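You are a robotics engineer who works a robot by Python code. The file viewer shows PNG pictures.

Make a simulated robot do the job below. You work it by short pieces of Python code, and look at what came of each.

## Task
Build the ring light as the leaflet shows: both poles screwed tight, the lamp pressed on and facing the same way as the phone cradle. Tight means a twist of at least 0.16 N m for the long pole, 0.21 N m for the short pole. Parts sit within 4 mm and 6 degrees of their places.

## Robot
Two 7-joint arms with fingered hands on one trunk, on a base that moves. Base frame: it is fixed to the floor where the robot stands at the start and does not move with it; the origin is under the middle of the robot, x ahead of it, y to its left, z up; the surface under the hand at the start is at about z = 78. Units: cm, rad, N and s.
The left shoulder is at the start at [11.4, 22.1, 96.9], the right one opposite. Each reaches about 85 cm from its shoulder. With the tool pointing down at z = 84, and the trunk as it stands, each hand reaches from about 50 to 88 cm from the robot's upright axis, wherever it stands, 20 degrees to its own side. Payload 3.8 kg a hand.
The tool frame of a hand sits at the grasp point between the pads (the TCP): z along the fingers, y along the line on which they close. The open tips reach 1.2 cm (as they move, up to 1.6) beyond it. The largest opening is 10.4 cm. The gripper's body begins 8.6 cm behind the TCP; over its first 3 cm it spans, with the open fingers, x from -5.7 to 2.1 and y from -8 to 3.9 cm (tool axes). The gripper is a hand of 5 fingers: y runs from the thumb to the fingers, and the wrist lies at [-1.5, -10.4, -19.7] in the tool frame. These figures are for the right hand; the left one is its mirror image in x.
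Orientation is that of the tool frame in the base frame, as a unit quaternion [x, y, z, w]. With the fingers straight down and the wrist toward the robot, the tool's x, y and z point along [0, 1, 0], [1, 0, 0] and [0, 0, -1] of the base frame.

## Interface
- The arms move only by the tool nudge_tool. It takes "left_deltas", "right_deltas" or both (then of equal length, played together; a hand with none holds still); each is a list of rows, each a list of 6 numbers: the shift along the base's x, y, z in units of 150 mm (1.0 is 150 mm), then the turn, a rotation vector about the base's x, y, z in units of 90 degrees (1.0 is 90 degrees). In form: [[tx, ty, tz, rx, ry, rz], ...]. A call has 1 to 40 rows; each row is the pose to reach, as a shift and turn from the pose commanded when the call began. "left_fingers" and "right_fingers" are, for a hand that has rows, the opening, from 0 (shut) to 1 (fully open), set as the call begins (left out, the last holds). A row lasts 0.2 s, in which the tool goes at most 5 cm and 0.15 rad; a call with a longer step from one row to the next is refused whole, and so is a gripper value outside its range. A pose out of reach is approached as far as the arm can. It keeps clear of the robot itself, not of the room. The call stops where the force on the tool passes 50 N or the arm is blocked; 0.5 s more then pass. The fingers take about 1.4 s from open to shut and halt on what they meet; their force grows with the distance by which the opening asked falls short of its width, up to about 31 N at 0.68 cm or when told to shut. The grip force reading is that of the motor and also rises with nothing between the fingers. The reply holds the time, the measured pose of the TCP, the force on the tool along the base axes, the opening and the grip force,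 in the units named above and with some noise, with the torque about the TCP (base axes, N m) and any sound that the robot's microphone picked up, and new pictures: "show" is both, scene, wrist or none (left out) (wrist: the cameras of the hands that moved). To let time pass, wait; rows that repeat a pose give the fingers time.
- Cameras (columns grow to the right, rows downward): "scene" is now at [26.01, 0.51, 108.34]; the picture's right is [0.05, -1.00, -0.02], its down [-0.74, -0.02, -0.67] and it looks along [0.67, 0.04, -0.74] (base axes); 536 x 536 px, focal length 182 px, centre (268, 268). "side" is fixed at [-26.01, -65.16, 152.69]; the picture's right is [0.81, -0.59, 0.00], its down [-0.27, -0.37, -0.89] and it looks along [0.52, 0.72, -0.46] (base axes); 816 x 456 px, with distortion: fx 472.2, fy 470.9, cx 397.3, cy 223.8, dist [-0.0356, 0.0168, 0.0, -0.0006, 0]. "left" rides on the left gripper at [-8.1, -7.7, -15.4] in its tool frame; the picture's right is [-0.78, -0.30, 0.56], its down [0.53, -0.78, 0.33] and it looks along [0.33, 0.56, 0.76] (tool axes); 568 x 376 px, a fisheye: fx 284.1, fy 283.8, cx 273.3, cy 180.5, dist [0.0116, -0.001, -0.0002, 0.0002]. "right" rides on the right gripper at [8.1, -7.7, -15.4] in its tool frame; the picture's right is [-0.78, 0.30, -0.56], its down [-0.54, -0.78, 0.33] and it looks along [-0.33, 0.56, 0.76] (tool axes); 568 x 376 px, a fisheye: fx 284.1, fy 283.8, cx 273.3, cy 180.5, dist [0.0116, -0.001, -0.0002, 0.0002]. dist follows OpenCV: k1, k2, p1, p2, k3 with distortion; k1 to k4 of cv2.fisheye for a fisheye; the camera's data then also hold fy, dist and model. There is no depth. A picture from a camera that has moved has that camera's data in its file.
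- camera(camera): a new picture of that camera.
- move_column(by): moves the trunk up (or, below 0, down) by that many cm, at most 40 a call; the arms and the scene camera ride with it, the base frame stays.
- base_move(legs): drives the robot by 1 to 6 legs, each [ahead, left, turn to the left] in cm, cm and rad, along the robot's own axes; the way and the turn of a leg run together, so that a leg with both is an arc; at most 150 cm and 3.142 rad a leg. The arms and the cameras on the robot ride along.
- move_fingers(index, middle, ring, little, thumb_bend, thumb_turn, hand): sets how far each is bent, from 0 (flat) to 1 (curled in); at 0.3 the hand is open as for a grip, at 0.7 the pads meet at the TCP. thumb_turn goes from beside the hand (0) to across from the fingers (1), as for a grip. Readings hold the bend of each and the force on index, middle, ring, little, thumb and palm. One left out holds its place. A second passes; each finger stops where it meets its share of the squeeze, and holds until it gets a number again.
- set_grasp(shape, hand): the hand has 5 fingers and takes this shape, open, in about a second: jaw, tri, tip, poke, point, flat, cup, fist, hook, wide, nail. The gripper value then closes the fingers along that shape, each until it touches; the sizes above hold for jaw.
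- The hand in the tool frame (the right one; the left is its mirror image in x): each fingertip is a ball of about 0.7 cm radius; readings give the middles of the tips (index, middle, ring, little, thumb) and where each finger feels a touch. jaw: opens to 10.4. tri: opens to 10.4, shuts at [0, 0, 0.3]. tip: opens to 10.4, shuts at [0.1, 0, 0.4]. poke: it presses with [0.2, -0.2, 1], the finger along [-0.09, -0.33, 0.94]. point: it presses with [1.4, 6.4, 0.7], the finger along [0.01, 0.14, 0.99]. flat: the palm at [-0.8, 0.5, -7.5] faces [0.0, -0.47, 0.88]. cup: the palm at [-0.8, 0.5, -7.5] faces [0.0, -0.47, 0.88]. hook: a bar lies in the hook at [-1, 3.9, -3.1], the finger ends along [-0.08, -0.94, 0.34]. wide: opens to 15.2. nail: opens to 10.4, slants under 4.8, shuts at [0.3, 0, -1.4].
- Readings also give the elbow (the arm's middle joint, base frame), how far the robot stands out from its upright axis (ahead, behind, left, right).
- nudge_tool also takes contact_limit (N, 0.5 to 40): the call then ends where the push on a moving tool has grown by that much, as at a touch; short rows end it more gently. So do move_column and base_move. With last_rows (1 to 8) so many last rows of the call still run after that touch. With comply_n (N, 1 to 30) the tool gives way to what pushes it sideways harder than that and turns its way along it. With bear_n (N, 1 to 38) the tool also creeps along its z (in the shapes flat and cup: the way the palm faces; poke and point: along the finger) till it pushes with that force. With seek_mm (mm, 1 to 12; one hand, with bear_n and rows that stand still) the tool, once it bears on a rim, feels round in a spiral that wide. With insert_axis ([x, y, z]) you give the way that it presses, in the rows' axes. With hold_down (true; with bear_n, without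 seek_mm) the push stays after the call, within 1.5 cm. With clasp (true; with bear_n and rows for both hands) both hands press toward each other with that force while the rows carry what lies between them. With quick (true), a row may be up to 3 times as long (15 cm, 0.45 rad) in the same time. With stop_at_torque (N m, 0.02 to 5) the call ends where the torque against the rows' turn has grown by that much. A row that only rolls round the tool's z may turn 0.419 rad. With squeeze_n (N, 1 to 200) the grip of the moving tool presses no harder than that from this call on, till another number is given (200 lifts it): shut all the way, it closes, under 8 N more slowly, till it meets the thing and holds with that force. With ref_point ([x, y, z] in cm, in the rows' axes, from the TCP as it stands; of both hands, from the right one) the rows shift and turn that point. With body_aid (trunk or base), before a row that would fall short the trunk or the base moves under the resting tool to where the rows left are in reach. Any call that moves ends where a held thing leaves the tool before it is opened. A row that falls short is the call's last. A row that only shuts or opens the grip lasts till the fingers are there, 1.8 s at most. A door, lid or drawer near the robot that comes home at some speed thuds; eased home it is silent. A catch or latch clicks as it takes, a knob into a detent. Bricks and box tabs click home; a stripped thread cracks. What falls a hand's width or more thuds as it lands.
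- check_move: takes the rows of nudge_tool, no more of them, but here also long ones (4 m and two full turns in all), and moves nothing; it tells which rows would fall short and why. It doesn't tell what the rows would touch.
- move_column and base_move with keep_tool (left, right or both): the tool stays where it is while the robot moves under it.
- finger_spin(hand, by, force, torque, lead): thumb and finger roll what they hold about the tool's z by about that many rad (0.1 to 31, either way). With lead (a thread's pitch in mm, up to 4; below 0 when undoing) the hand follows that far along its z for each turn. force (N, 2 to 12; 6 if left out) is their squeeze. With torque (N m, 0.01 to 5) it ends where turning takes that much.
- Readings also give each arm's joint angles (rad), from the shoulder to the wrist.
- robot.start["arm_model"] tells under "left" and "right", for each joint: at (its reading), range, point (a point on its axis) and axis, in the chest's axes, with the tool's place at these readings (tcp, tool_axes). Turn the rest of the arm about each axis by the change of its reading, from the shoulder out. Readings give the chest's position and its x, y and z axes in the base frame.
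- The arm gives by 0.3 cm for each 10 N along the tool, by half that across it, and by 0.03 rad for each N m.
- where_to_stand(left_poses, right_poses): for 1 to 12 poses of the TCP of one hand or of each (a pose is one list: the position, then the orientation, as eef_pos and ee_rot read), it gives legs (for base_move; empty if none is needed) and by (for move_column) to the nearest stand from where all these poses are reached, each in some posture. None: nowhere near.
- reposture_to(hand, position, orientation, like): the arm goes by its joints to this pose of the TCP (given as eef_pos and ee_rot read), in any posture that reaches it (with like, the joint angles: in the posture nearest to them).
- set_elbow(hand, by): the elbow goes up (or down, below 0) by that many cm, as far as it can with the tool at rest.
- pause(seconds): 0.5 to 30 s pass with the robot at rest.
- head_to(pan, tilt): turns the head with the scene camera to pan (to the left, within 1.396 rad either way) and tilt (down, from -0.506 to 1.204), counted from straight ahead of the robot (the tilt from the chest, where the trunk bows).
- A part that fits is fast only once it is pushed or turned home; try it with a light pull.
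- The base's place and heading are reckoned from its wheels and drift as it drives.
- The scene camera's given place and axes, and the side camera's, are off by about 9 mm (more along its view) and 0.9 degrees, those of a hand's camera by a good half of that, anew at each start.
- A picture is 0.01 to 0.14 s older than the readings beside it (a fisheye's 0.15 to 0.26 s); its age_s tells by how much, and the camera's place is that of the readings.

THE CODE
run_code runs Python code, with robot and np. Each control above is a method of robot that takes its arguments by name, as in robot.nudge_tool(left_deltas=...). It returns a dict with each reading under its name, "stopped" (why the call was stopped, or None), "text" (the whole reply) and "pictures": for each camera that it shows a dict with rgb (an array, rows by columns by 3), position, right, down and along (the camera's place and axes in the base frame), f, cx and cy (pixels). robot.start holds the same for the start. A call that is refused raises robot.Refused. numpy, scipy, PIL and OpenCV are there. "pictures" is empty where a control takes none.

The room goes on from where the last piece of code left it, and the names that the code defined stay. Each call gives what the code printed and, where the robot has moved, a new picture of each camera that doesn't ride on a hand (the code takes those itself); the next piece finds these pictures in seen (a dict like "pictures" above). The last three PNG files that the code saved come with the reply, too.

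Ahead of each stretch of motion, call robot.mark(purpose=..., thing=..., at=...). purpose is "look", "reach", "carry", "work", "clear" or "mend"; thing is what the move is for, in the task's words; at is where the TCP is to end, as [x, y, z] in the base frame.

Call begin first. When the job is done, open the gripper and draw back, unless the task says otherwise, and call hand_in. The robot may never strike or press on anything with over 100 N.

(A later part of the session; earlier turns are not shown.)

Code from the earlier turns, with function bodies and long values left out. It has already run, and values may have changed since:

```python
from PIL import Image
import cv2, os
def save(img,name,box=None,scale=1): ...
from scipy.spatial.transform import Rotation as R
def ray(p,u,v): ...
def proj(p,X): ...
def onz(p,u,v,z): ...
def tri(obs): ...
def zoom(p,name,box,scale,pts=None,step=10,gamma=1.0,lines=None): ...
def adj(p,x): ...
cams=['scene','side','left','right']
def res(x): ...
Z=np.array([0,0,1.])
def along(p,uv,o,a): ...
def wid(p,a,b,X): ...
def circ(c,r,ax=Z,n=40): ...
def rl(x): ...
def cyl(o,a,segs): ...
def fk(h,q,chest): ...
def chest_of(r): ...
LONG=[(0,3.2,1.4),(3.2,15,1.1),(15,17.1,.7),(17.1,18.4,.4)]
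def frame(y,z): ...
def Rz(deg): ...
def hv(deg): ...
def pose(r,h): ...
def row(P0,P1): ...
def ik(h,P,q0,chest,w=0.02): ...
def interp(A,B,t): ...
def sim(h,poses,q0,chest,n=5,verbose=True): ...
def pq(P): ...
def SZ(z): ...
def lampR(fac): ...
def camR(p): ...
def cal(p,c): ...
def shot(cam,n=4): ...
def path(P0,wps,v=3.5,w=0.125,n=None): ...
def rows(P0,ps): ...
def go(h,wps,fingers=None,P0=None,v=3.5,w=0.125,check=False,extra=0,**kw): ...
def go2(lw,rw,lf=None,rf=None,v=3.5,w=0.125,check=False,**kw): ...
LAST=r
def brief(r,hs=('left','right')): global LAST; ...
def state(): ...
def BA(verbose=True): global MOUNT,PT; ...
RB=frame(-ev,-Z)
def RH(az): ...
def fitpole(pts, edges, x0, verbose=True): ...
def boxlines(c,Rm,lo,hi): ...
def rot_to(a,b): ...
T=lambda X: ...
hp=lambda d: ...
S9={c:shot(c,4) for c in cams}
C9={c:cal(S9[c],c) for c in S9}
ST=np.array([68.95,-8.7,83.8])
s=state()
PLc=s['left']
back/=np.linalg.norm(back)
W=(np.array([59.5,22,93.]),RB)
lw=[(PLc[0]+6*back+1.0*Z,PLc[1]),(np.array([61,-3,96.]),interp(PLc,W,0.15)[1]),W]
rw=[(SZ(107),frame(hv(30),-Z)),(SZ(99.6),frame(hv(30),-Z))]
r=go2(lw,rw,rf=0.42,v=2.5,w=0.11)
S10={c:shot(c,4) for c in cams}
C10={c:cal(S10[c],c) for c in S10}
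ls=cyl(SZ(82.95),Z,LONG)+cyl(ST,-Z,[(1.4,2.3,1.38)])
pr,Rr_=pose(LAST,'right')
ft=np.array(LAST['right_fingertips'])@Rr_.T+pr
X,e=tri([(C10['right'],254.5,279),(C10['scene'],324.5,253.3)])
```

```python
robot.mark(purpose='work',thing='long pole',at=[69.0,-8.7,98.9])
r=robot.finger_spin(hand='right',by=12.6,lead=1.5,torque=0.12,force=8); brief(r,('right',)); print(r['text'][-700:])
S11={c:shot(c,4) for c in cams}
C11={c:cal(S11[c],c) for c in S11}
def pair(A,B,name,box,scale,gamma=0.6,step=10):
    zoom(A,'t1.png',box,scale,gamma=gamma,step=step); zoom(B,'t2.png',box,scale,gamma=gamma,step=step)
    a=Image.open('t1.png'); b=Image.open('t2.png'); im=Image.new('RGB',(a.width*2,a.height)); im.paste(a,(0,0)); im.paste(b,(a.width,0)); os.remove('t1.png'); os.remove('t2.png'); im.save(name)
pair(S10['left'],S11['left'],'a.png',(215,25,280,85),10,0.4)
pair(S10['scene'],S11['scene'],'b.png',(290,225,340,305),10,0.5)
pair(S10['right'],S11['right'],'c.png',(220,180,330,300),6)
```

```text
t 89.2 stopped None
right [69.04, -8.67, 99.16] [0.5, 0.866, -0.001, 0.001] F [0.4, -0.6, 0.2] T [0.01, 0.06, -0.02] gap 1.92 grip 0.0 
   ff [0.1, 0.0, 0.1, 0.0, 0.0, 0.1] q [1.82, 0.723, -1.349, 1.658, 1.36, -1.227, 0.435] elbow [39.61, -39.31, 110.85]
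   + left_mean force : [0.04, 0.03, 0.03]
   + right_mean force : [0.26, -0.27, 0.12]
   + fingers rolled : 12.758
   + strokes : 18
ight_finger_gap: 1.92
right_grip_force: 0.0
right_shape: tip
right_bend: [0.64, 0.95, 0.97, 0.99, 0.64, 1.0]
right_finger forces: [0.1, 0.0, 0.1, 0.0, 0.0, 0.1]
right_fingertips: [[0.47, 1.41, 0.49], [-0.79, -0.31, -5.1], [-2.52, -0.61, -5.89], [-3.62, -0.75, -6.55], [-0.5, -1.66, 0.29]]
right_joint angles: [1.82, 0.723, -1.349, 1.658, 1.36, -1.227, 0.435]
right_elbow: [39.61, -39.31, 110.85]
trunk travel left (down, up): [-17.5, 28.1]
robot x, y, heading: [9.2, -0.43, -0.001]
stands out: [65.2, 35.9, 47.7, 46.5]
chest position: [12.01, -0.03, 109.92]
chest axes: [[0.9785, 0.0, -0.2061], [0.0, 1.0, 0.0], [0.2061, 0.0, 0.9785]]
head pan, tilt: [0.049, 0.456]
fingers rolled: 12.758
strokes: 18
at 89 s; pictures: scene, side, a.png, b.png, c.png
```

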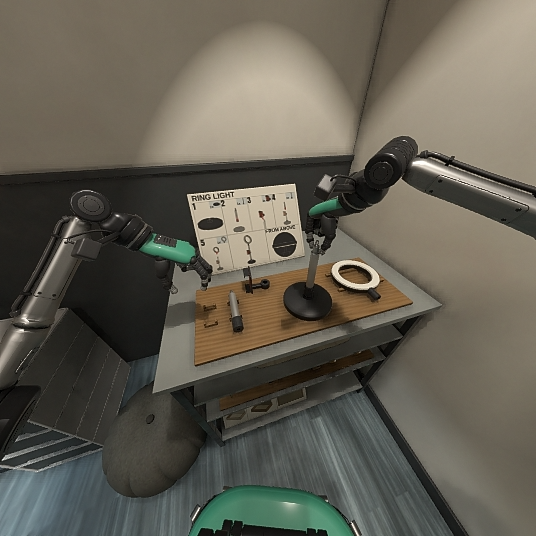

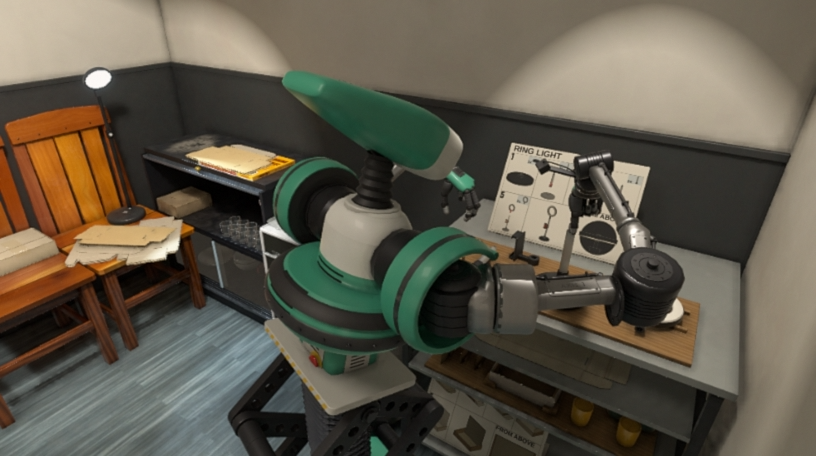

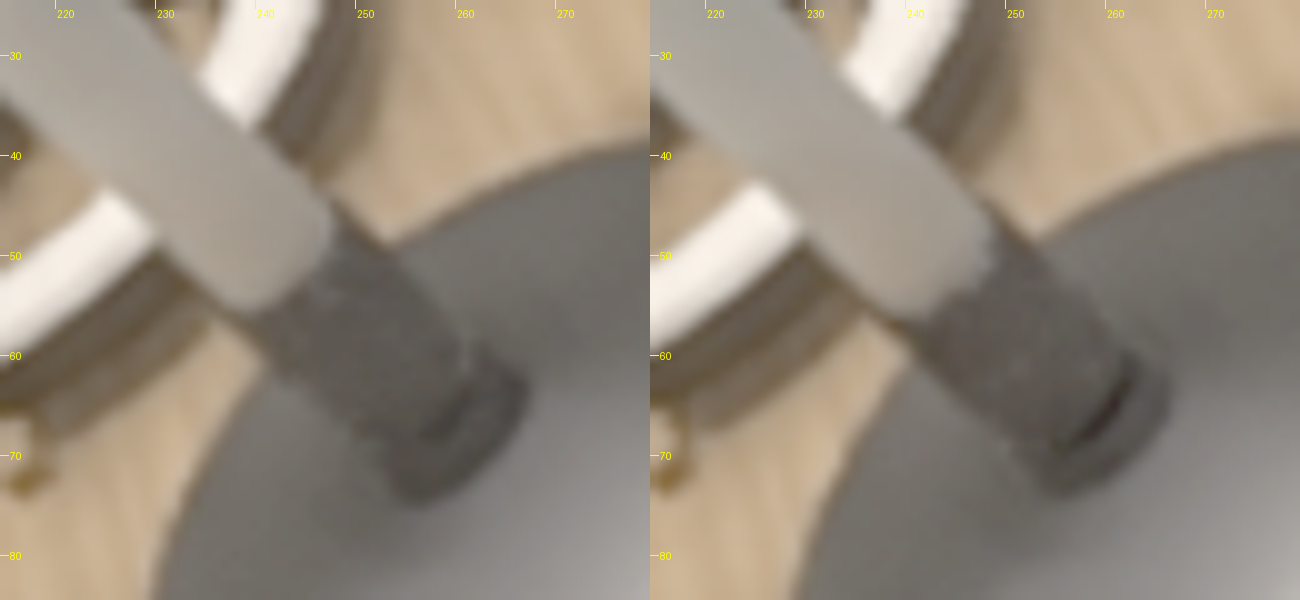

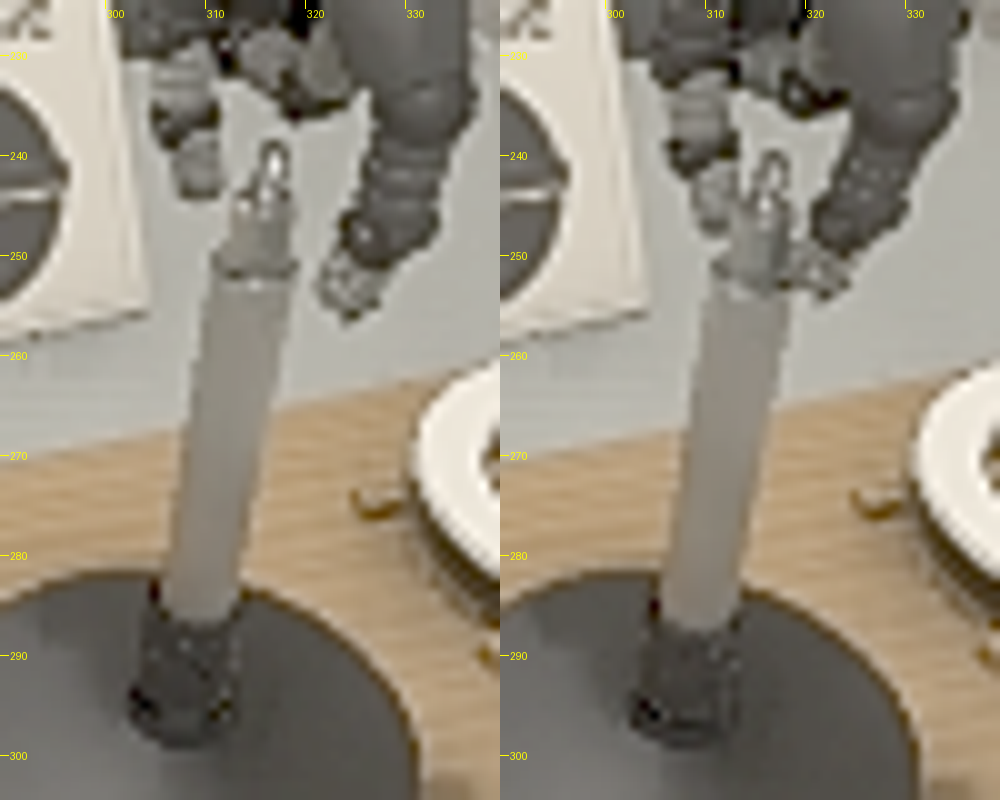

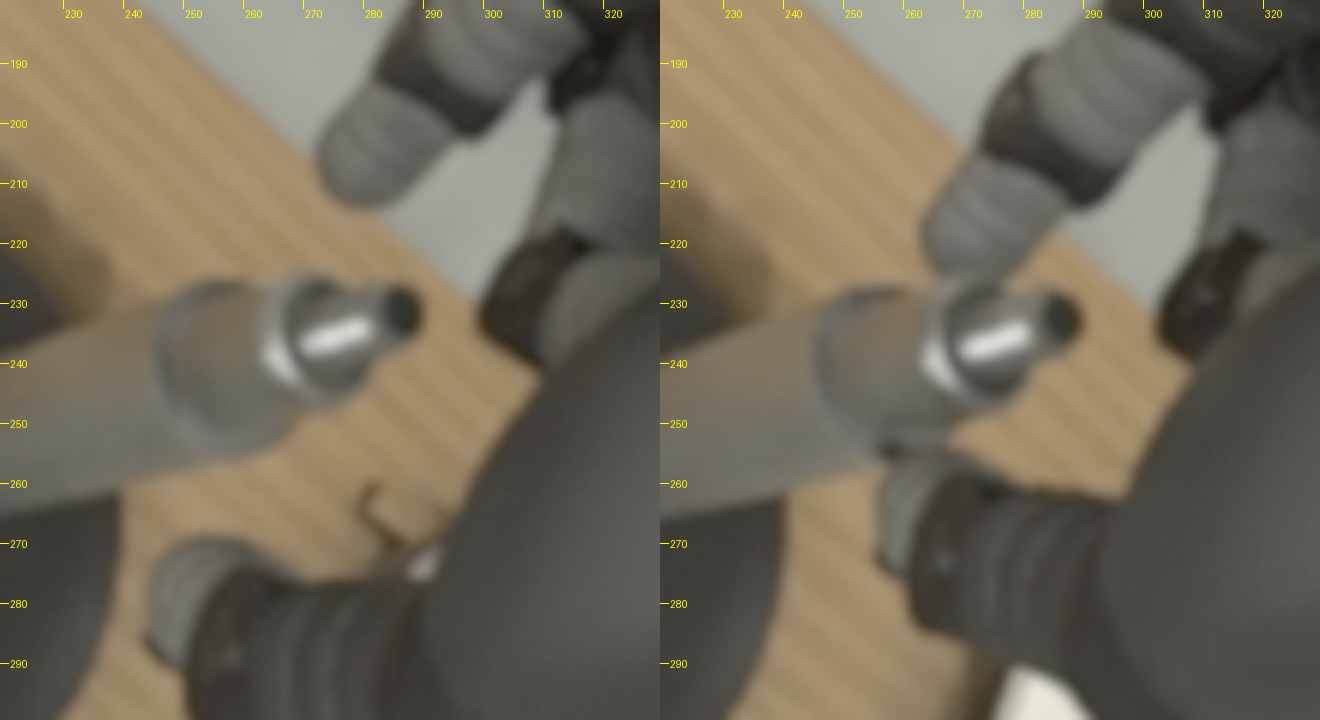

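```python
r=robot.finger_spin(hand='right',by=19,lead=1.5,torque=0.22,force=10); brief(r,('right',)); print(r['text'][-500:])
S12={c:shot(c,4) for c in cams}
C12={c:cal(S12[c],c) for c in S12}
pair(S11['left'],S12['left'],'a.png',(215,25,280,85),10,0.4)
pair(S11['scene'],S12['scene'],'b.png',(280,225,340,325),8,0.5)
pair(S11['right'],S12['right'],'c.png',(220,180,330,300),6)
```

```text
t 142.8 stopped None
right [69.08, -8.72, 98.79] [0.5, 0.866, -0.001, 0.001] F [-0.3, 0.1, 0.0] T [0.01, 0.01, -0.01] gap 1.99 grip 0.0 
   ff [0.0, 0.0, 0.1, 0.0, 0.1, 0.0] q [1.813, 0.724, -1.351, 1.662, 1.353, -1.22, 0.436] elbow [40.08, -39.12, 110.28]
   + left_mean force : [-0.05, -0.15, -0.01]
   + right_mean force : [0.25, -0.61, 0.1]
   + fingers rolled : 18.954
   + strokes : 26
-0.22, -4.84], [-2.46, -0.67, -5.77], [-3.58, -0.76, -6.46], [-0.36, -1.9, 0.3]]
right_joint angles: [1.813, 0.724, -1.351, 1.662, 1.353, -1.22, 0.436]
right_elbow: [40.08, -39.12, 110.28]
trunk travel left (down, up): [-17.5, 28.1]
robot x, y, heading: [9.2, -0.42, -0.001]
stands out: [65.2, 35.9, 47.7, 46.6]
chest position: [12.01, -0.03, 109.92]
chest axes: [[0.9785, 0.0001, -0.2061], [-0.0001, 1.0, 0.0], [0.2061, 0.0, 0.9785]]
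head pan, tilt: [0.049, 0.456]
fingers rolled: 18.954
strokes: 26
at 143 s; pictures: scene, side, a.png, b.png, c.png
```

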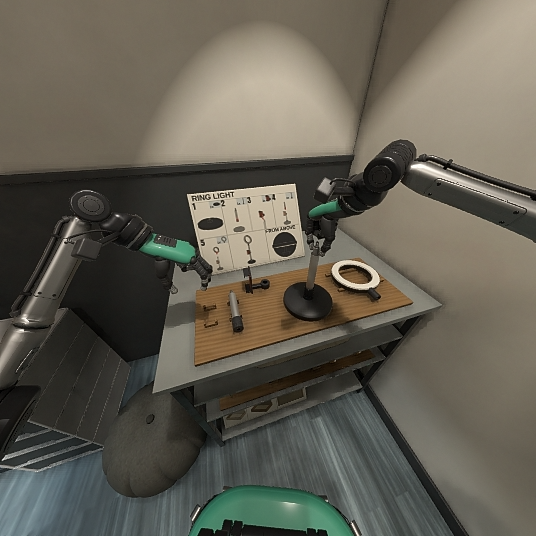

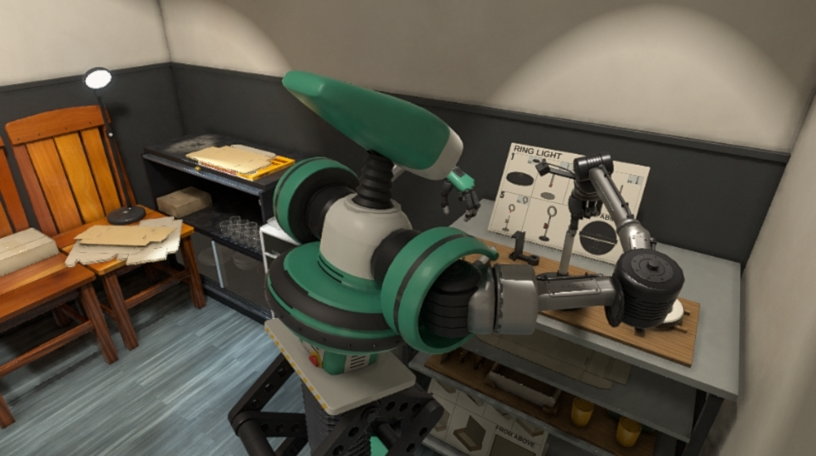

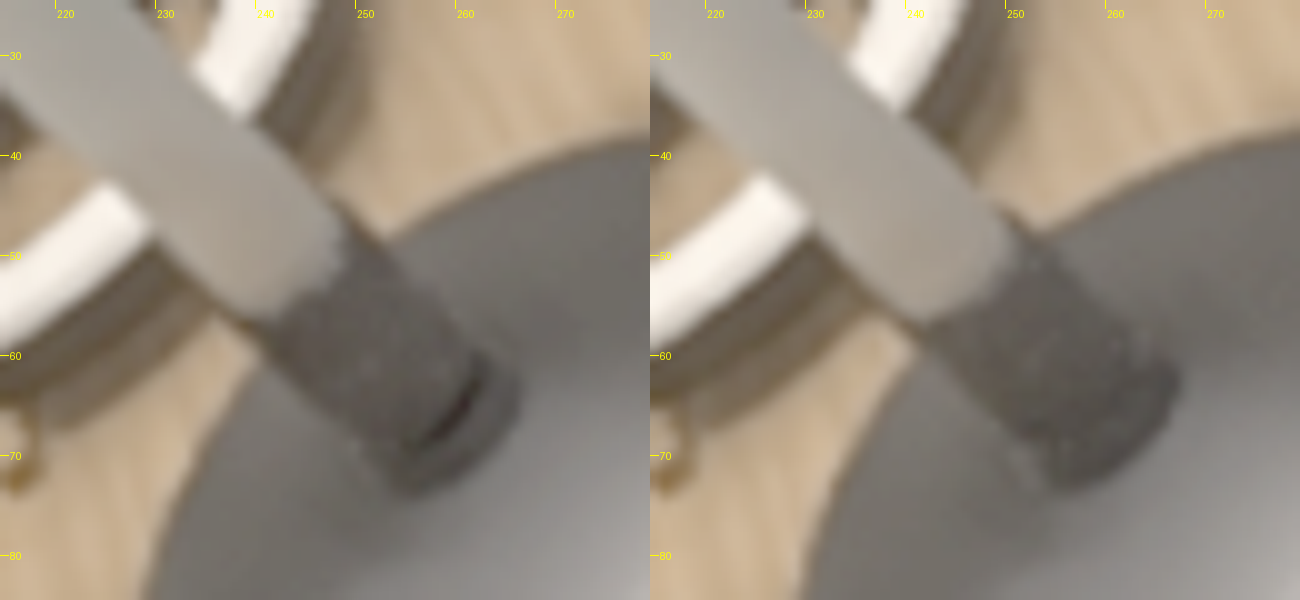

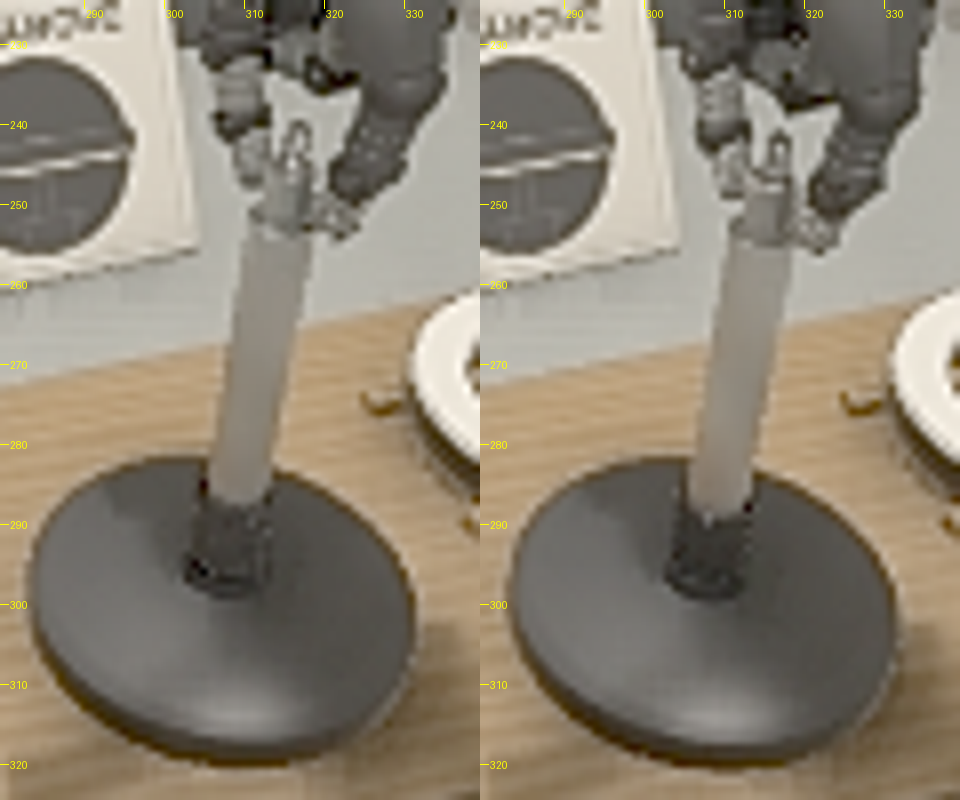

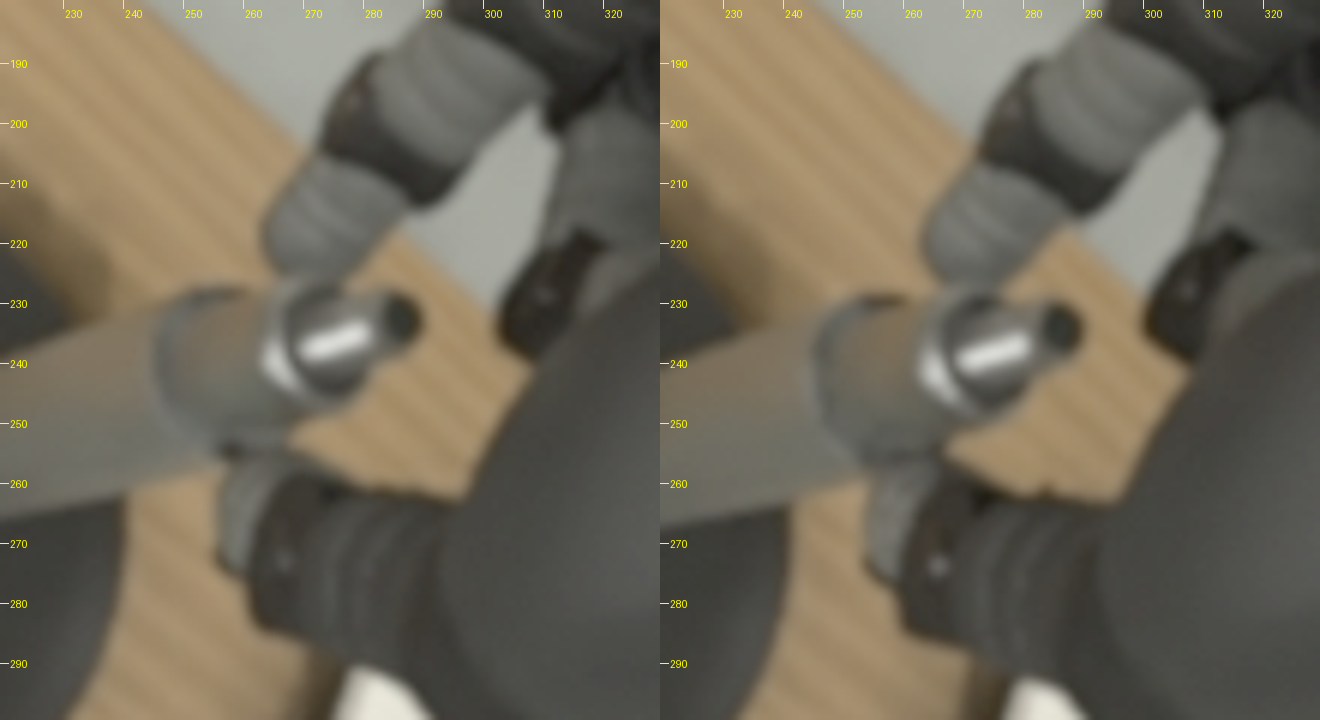

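```python
r=robot.nudge_tool(right_deltas=[[0]*6],right_fingers=0); brief(r,('right',)); print(r['right_fingertips'])
def twist(h,ang,step,tq,hold=3,**kw):
    n=int(round(ang/step)); rws=[[0,0,0,0,0,float(-step*(i+1)/(np.pi/2))] for i in range(n)]; rws+=[rws[-1]]*hold
    y0=pose(LAST,h)[1]
    r=robot.nudge_tool(**{h+'_deltas':rws},stop_at_torque=tq,**kw); brief(r,(h,))
    print('turned',R.from_matrix(pose(r,h)[1]@y0.T).as_rotvec(),r[h+'_fingertips'][0],r[h+'_fingertips'][4]); return r
r=twist('right',0.6,0.04,0.22)
```

```text
t 143.9 stopped None
right [69.11, -8.78, 98.61] [0.501, 0.866, 0.0, 0.0] F [0.3, -1.5, 0.3] T [-0.02, 0.0, -0.01] gap 0.83 grip 16.8 
   ff [11.6, 0.0, 0.1, 0.0, 12.4, 0.0] q [1.813, 0.726, -1.353, 1.662, 1.353, -1.22, 0.436] elbow [40.08, -39.12, 110.28]
   + left_mean force : [0.18, 0.05, 0.03]
   + right_mean force : [-0.17, -0.83, 0.35]
   + right_touch : [[0.37, 0.47, 0.4], None, None, None, [0.2, -1.0, 0.27]]
   + right joints allow a turn about the tool's z of : [2.443, -1.745]
[[0.03, 0.84, 0.37], [-0.93, -0.25, -4.97], [-2.51, -0.68, -5.76], [-3.53, -0.77, -6.31], [0.07, -1.5, 0.2]]
t 147.4 stopped stopped in row 16 (right hand): the held thing left the tool; the commanded pose is now the measured one
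right [69.41, -9.05, 98.88] [0.724, 0.69, 0.004, 0.001] F [4.4, -4.1, 1.2] T [-0.03, -0.04, 0.01] gap 0.03 grip 31.4 
   ff [0.1, 0.1, 0.0, 0.1, 0.0, 0.1] q [1.878, 0.639, -1.426, 1.709, 1.096, -1.464, 1.107] elbow [41.17, -36.97, 112.09]
   + right joints allow a turn about the tool's z of : [1.92, -2.269]
   + stopped in row 16 (right hand) : the held thing left the tool; the commanded pose is now the measured one
turned [ 0.006 -0.006 -0.57 ] [0.34, 0.0, 0.09] [-0.71, 0.52, -0.14]
at 148 s; pictures: scene, side
```

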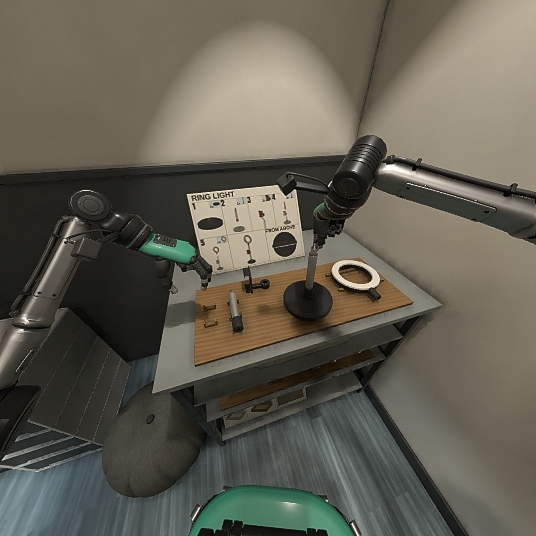

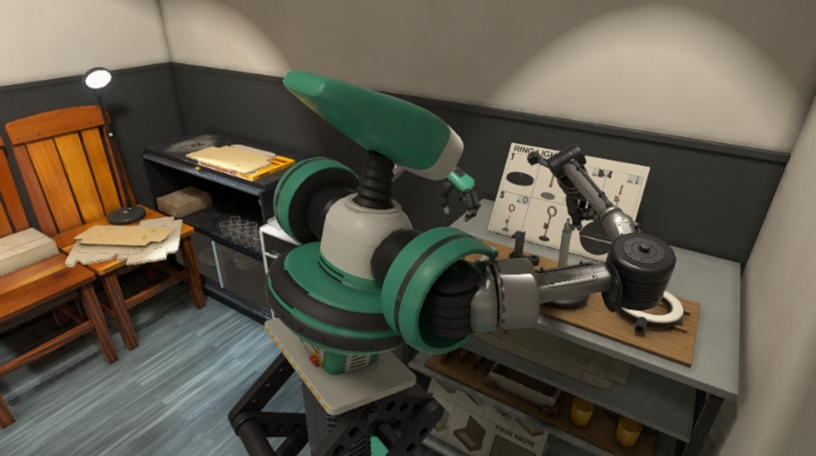

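```python
S13={c:shot(c,4) for c in cams}
C13={c:cal(S13[c],c) for c in S13}
ls=cyl(SZ(82.35),Z,LONG)+[circ(SZ(80.4),7.5)]
zoom(C13['left'],'a.png',(150,0,330,130),6,gamma=0.6,lines=[proj(C13['left'],l) for l in ls])
pair(S12['scene'],S13['scene'],'b.png',(275,215,340,325),8,0.5)
zoom(C13['right'],'c.png',(130,150,350,330),5,gamma=0.7,lines=[proj(C13['right'],l) for l in ls])
```

```text
at 148 s; pictures: a.png, b.png, c.png
```

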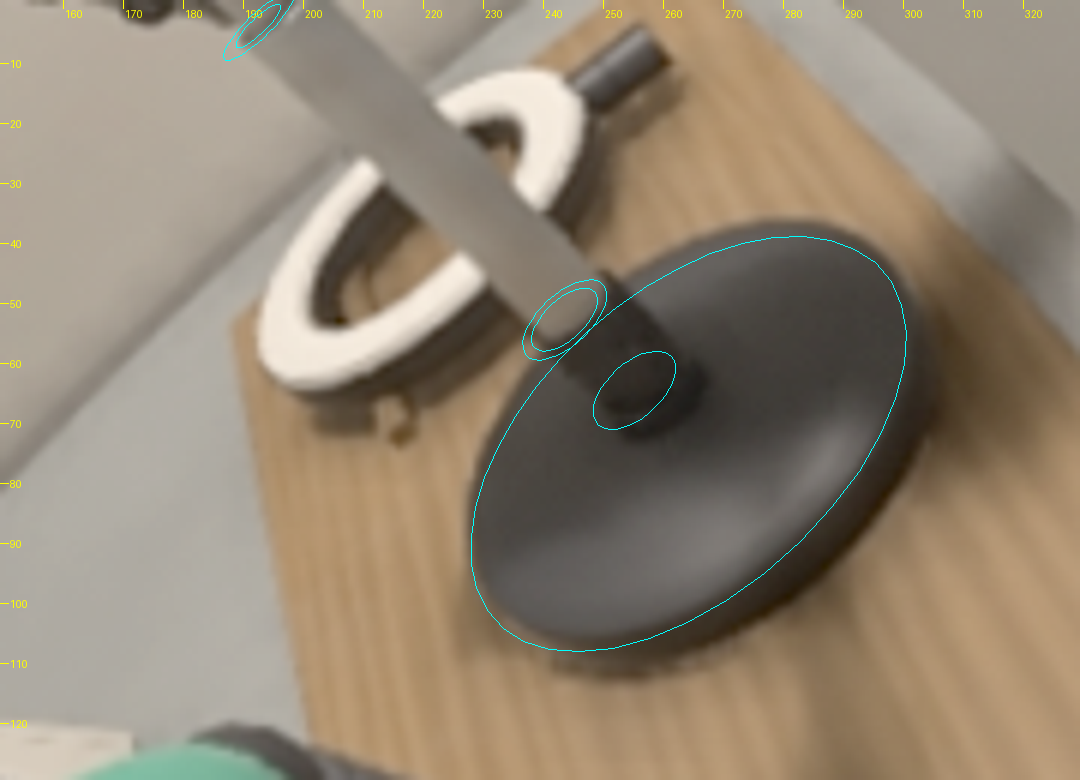

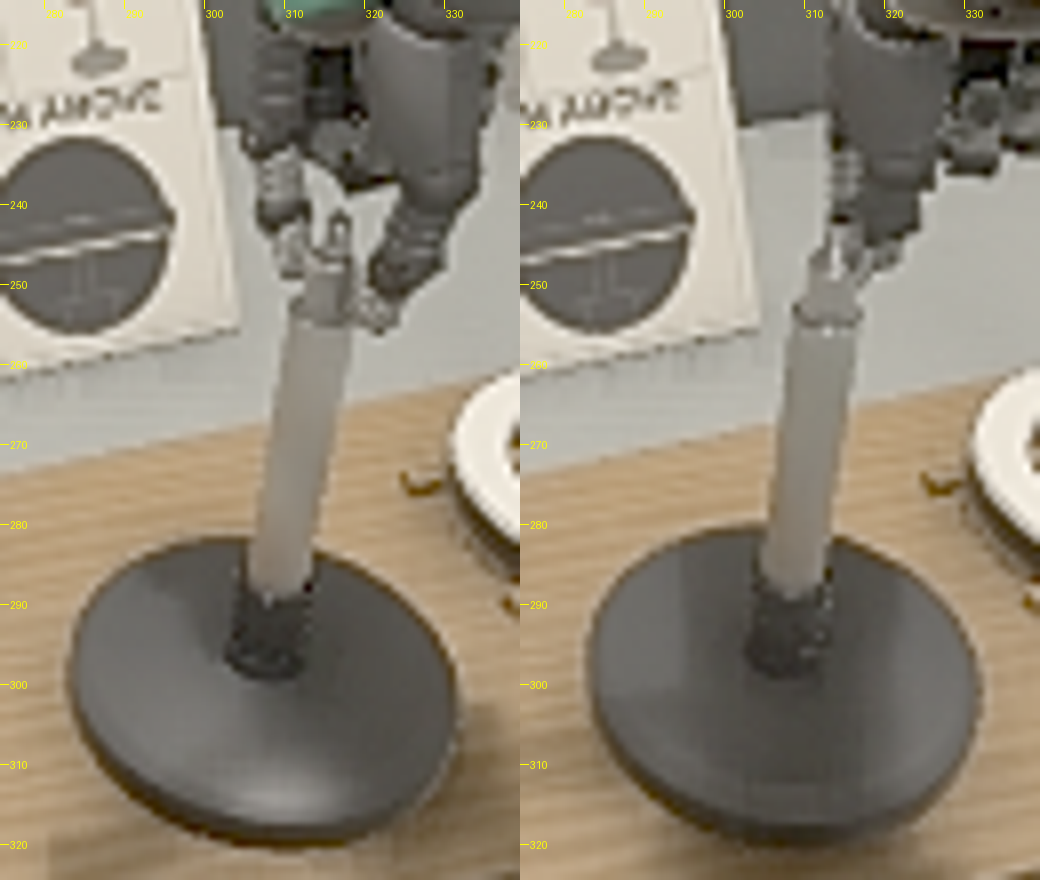

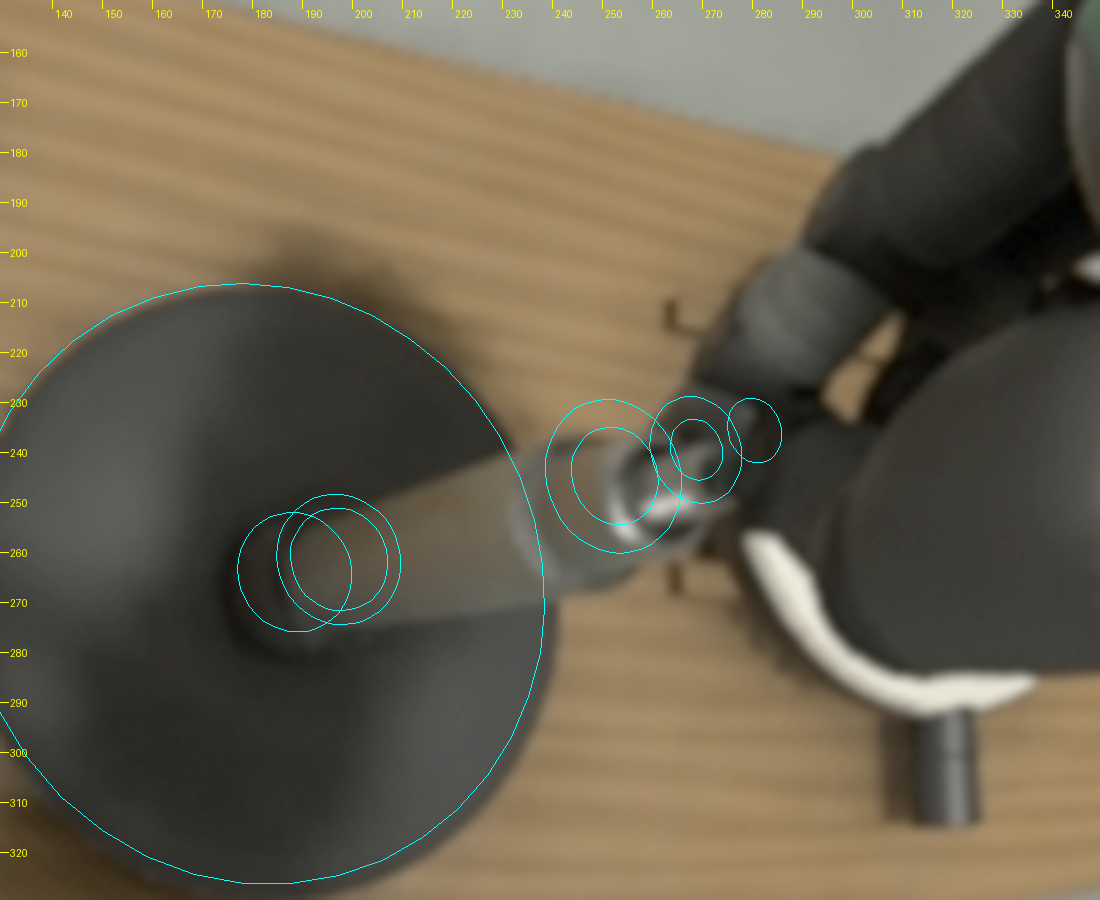

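```python
robot.mark(purpose='mend',thing='long pole',at=[69.9,-11.1,99.0])
pts=[np.array([0.065,-0.085,0])*(i+1) for i in range(8)]+[np.array([0.55,-1.0,0.05]),np.array([0.55,-1.5,0.1]),np.array([0.5,-2.0,0.15])]
r=robot.nudge_tool(right_deltas=[[float(x) for x in p/15]+[0,0,0] for p in pts]); brief(r,('right',))
r=robot.set_grasp(shape='tri',hand='right'); brief(r,('right',)); print(r['right_fingertips'])
S14={c:shot(c,4) for c in cams}
C14={c:cal(S14[c],c) for c in S14}
zoom(C14['left'],'a.png',(150,0,330,130),6,gamma=0.5,lines=[proj(C14['left'],l) for l in ls])
pair(S12['scene'],S14['scene'],'b.png',(275,215,340,325),8,0.5)
zoom(C14['right'],'c.png',(110,170,330,340),5,gamma=0.7,lines=[proj(C14['right'],l) for l in ls])
```

```text
t 151.1 stopped None
right [69.63, -10.96, 98.94] [0.721, 0.693, 0.004, 0.001] F [0.5, 0.6, -0.3] T [-0.03, -0.04, 0.01] gap 0.07 grip 30.6 
   ff [0.0, 0.0, 0.0, 0.0, 0.0, 0.1] q [1.869, 0.684, -1.414, 1.71, 1.103, -1.449, 1.063] elbow [40.37, -38.37, 111.71]
   + right joints allow a turn about the tool's z of : [1.92, -2.269]
t 152.0 stopped None
right [69.63, -10.96, 98.93] [0.721, 0.693, 0.004, 0.001] F [0.0, -0.5, -0.3] T [0.03, -0.01, 0.01] gap 9.65 grip 0.1 
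   ff [0.0, 0.0, 0.0, 0.1, 0.1, 0.1] q [1.868, 0.684, -1.414, 1.71, 1.103, -1.449, 1.063] elbow [40.37, -38.37, 111.71]
[[0.86, 5.29, 0.5], [-0.89, 5.54, 0.43], [-2.49, -0.71, -5.86], [-3.73, -0.66, -6.5], [-0.08, -5.46, 0.33]]
at 152 s; pictures: scene, side, a.png, b.png, c.png
```

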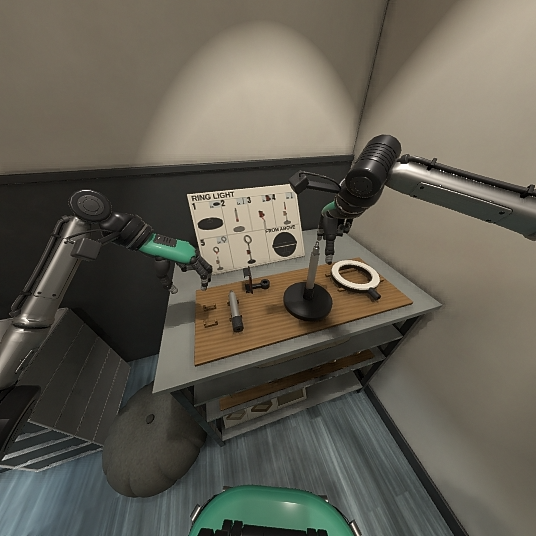

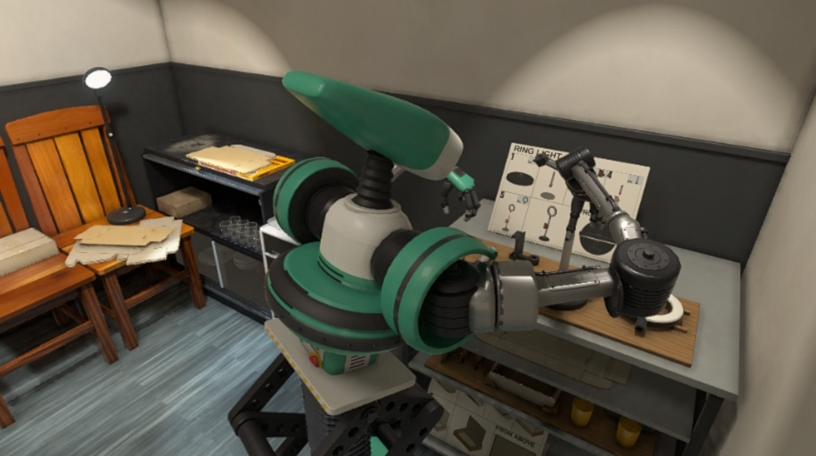

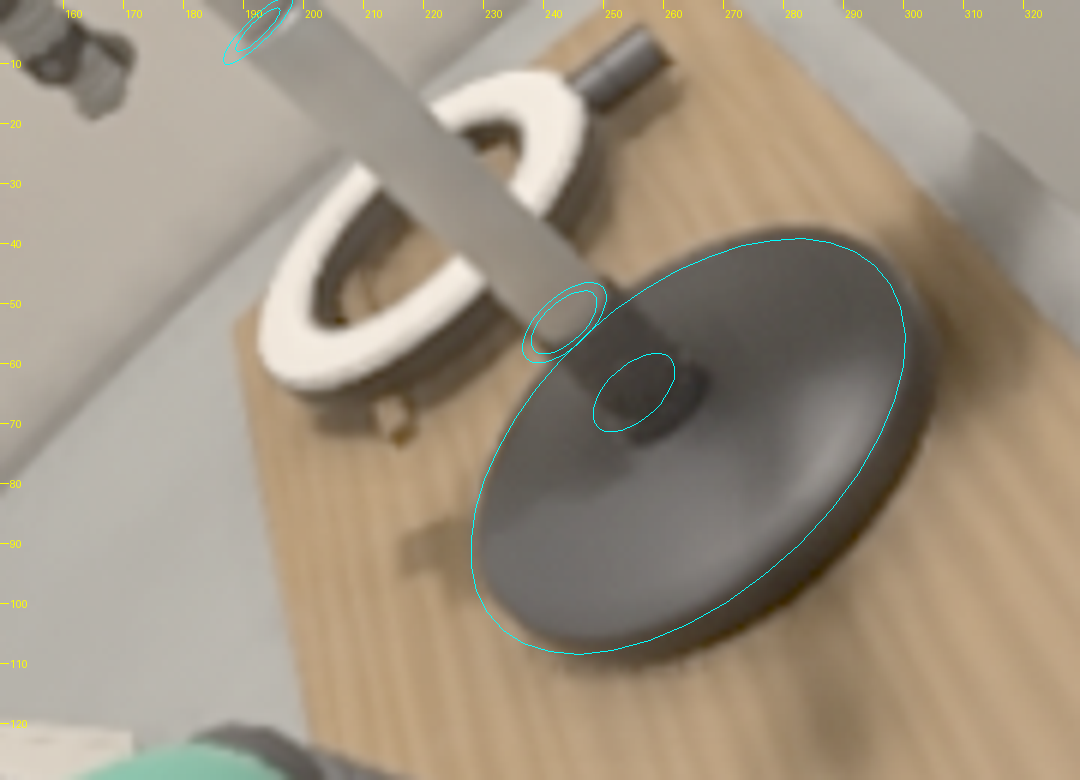

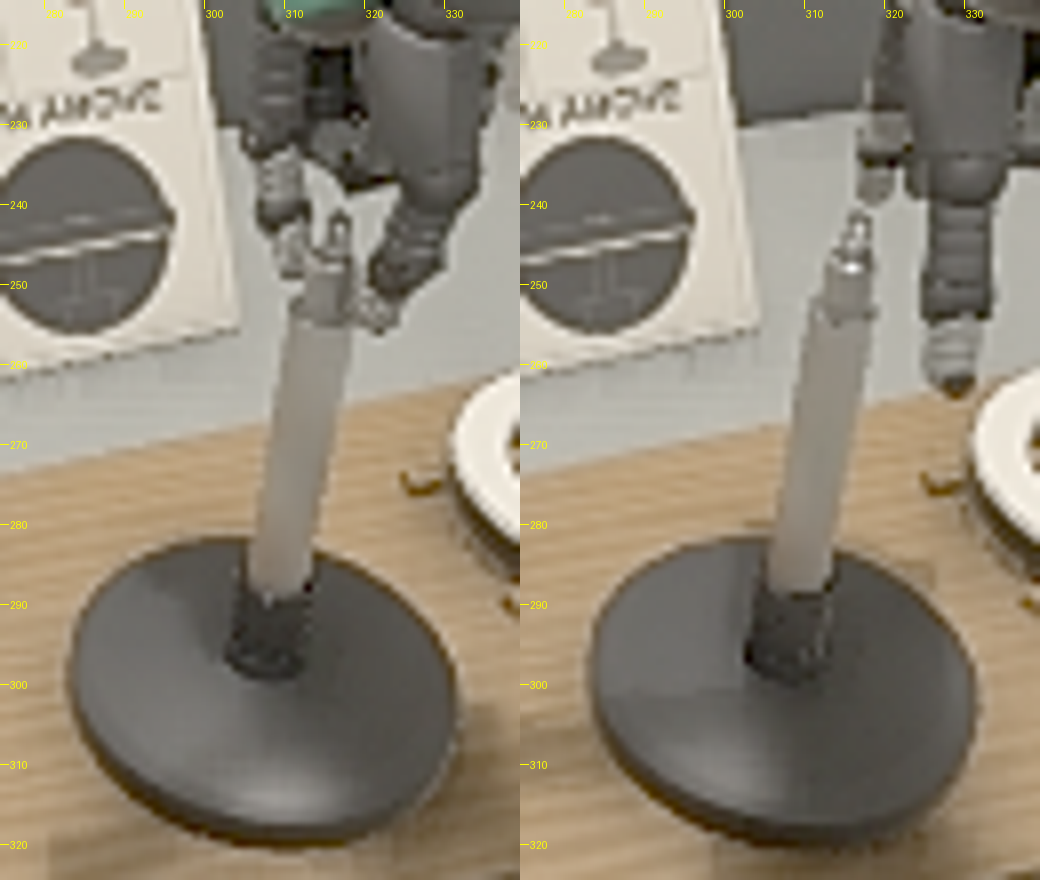

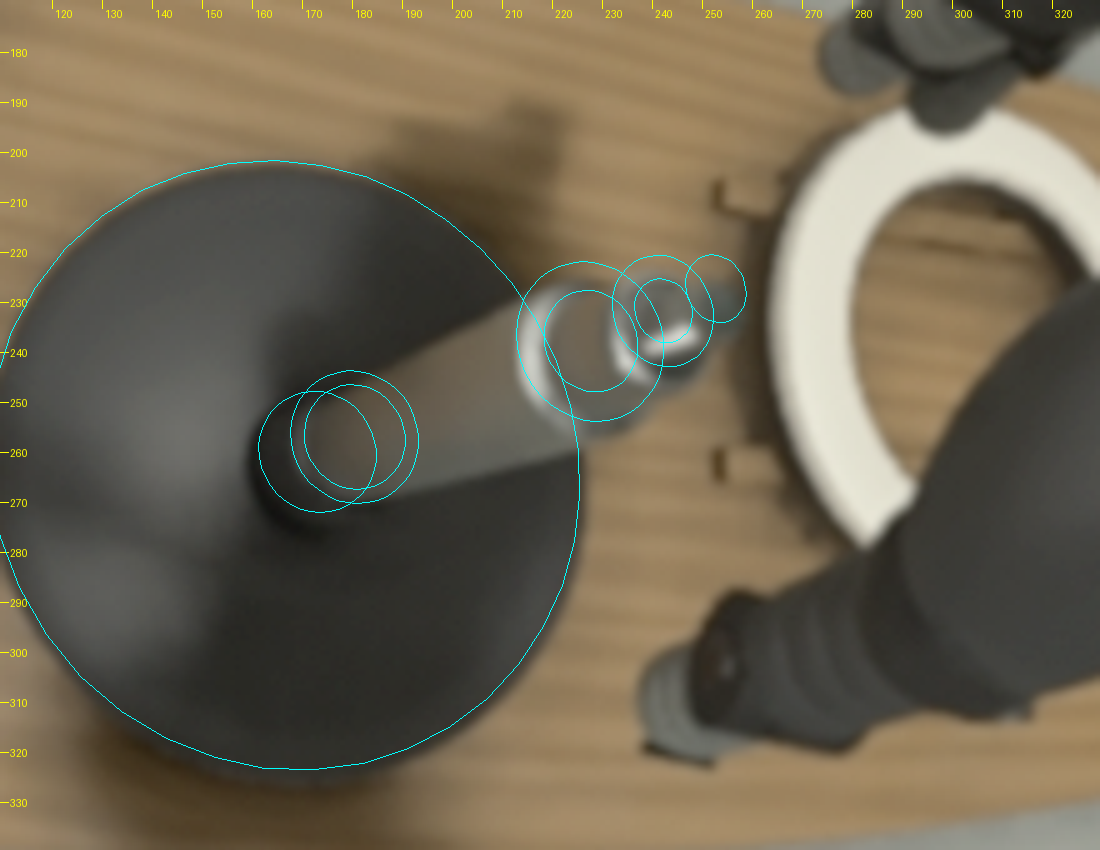

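```python
ST=np.array([68.75,-8.75,83.8])
robot.mark(purpose='reach',thing='long pole',at=[68.75,-8.75,96.7])
r=go('right',[(SZ(98.3),frame(hv(25),-Z)),(SZ(96.7),frame(hv(45),-Z))],fingers=0.45,v=1.2,w=0.11)
r=robot.nudge_tool(right_deltas=[[0]*6]*4,right_fingers=0,squeeze_n=22); brief(r,('right',)); print(r['right_fingertips'])
S15={c:shot(c,3) for c in ['right','left']}
zoom(S15['right'],'c.png',(150,150,350,330),5,gamma=0.7)
```

```text
t 154.6 stopped None
right [68.9, -8.74, 96.86] [0.384, 0.923, -0.001, 0.005] F [-1.0, -0.2, -0.6] T [-0.01, -0.01, 0.0] gap 4.62 grip 0.0 
   ff [0.0, 0.1, 0.0, 0.0, 0.1, 0.0] q [1.74, 0.738, -1.311, 1.618, 1.484, -1.164, 0.098] elbow [39.51, -39.75, 108.82]
   + right joints allow a turn about the tool's z of : [2.793, -1.571]
t 157.7 stopped None
right [68.87, -8.86, 96.81] [0.383, 0.924, -0.001, 0.005] F [2.7, -3.8, -1.0] T [0.03, -0.1, -0.08] gap 0.98 grip 21.6 
   ff [12.7, 10.8, 0.0, 0.0, 19.6, 0.0] q [1.738, 0.738, -1.309, 1.618, 1.484, -1.162, 0.093] elbow [39.45, -39.86, 109.19]
   + left_mean force : [-0.03, 0.07, -0.02]
   + right_mean force : [0.56, -0.49, 0.29]
   + right_touch : [[1.01, 0.97, 0.48], [-0.49, 0.59, 0.7], None, None, [0.14, -1.02, 0.27]]
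   + right joints allow a turn about the tool's z of : [2.793, -1.571]
[[1.12, 1.41, 0.52], [-0.93, 0.87, 0.25], [-2.43, -0.52, -6.46], [-3.68, -0.48, -6.99], [0.03, -1.57, 0.28]]
at 158 s; pictures: scene, side, c.png
```

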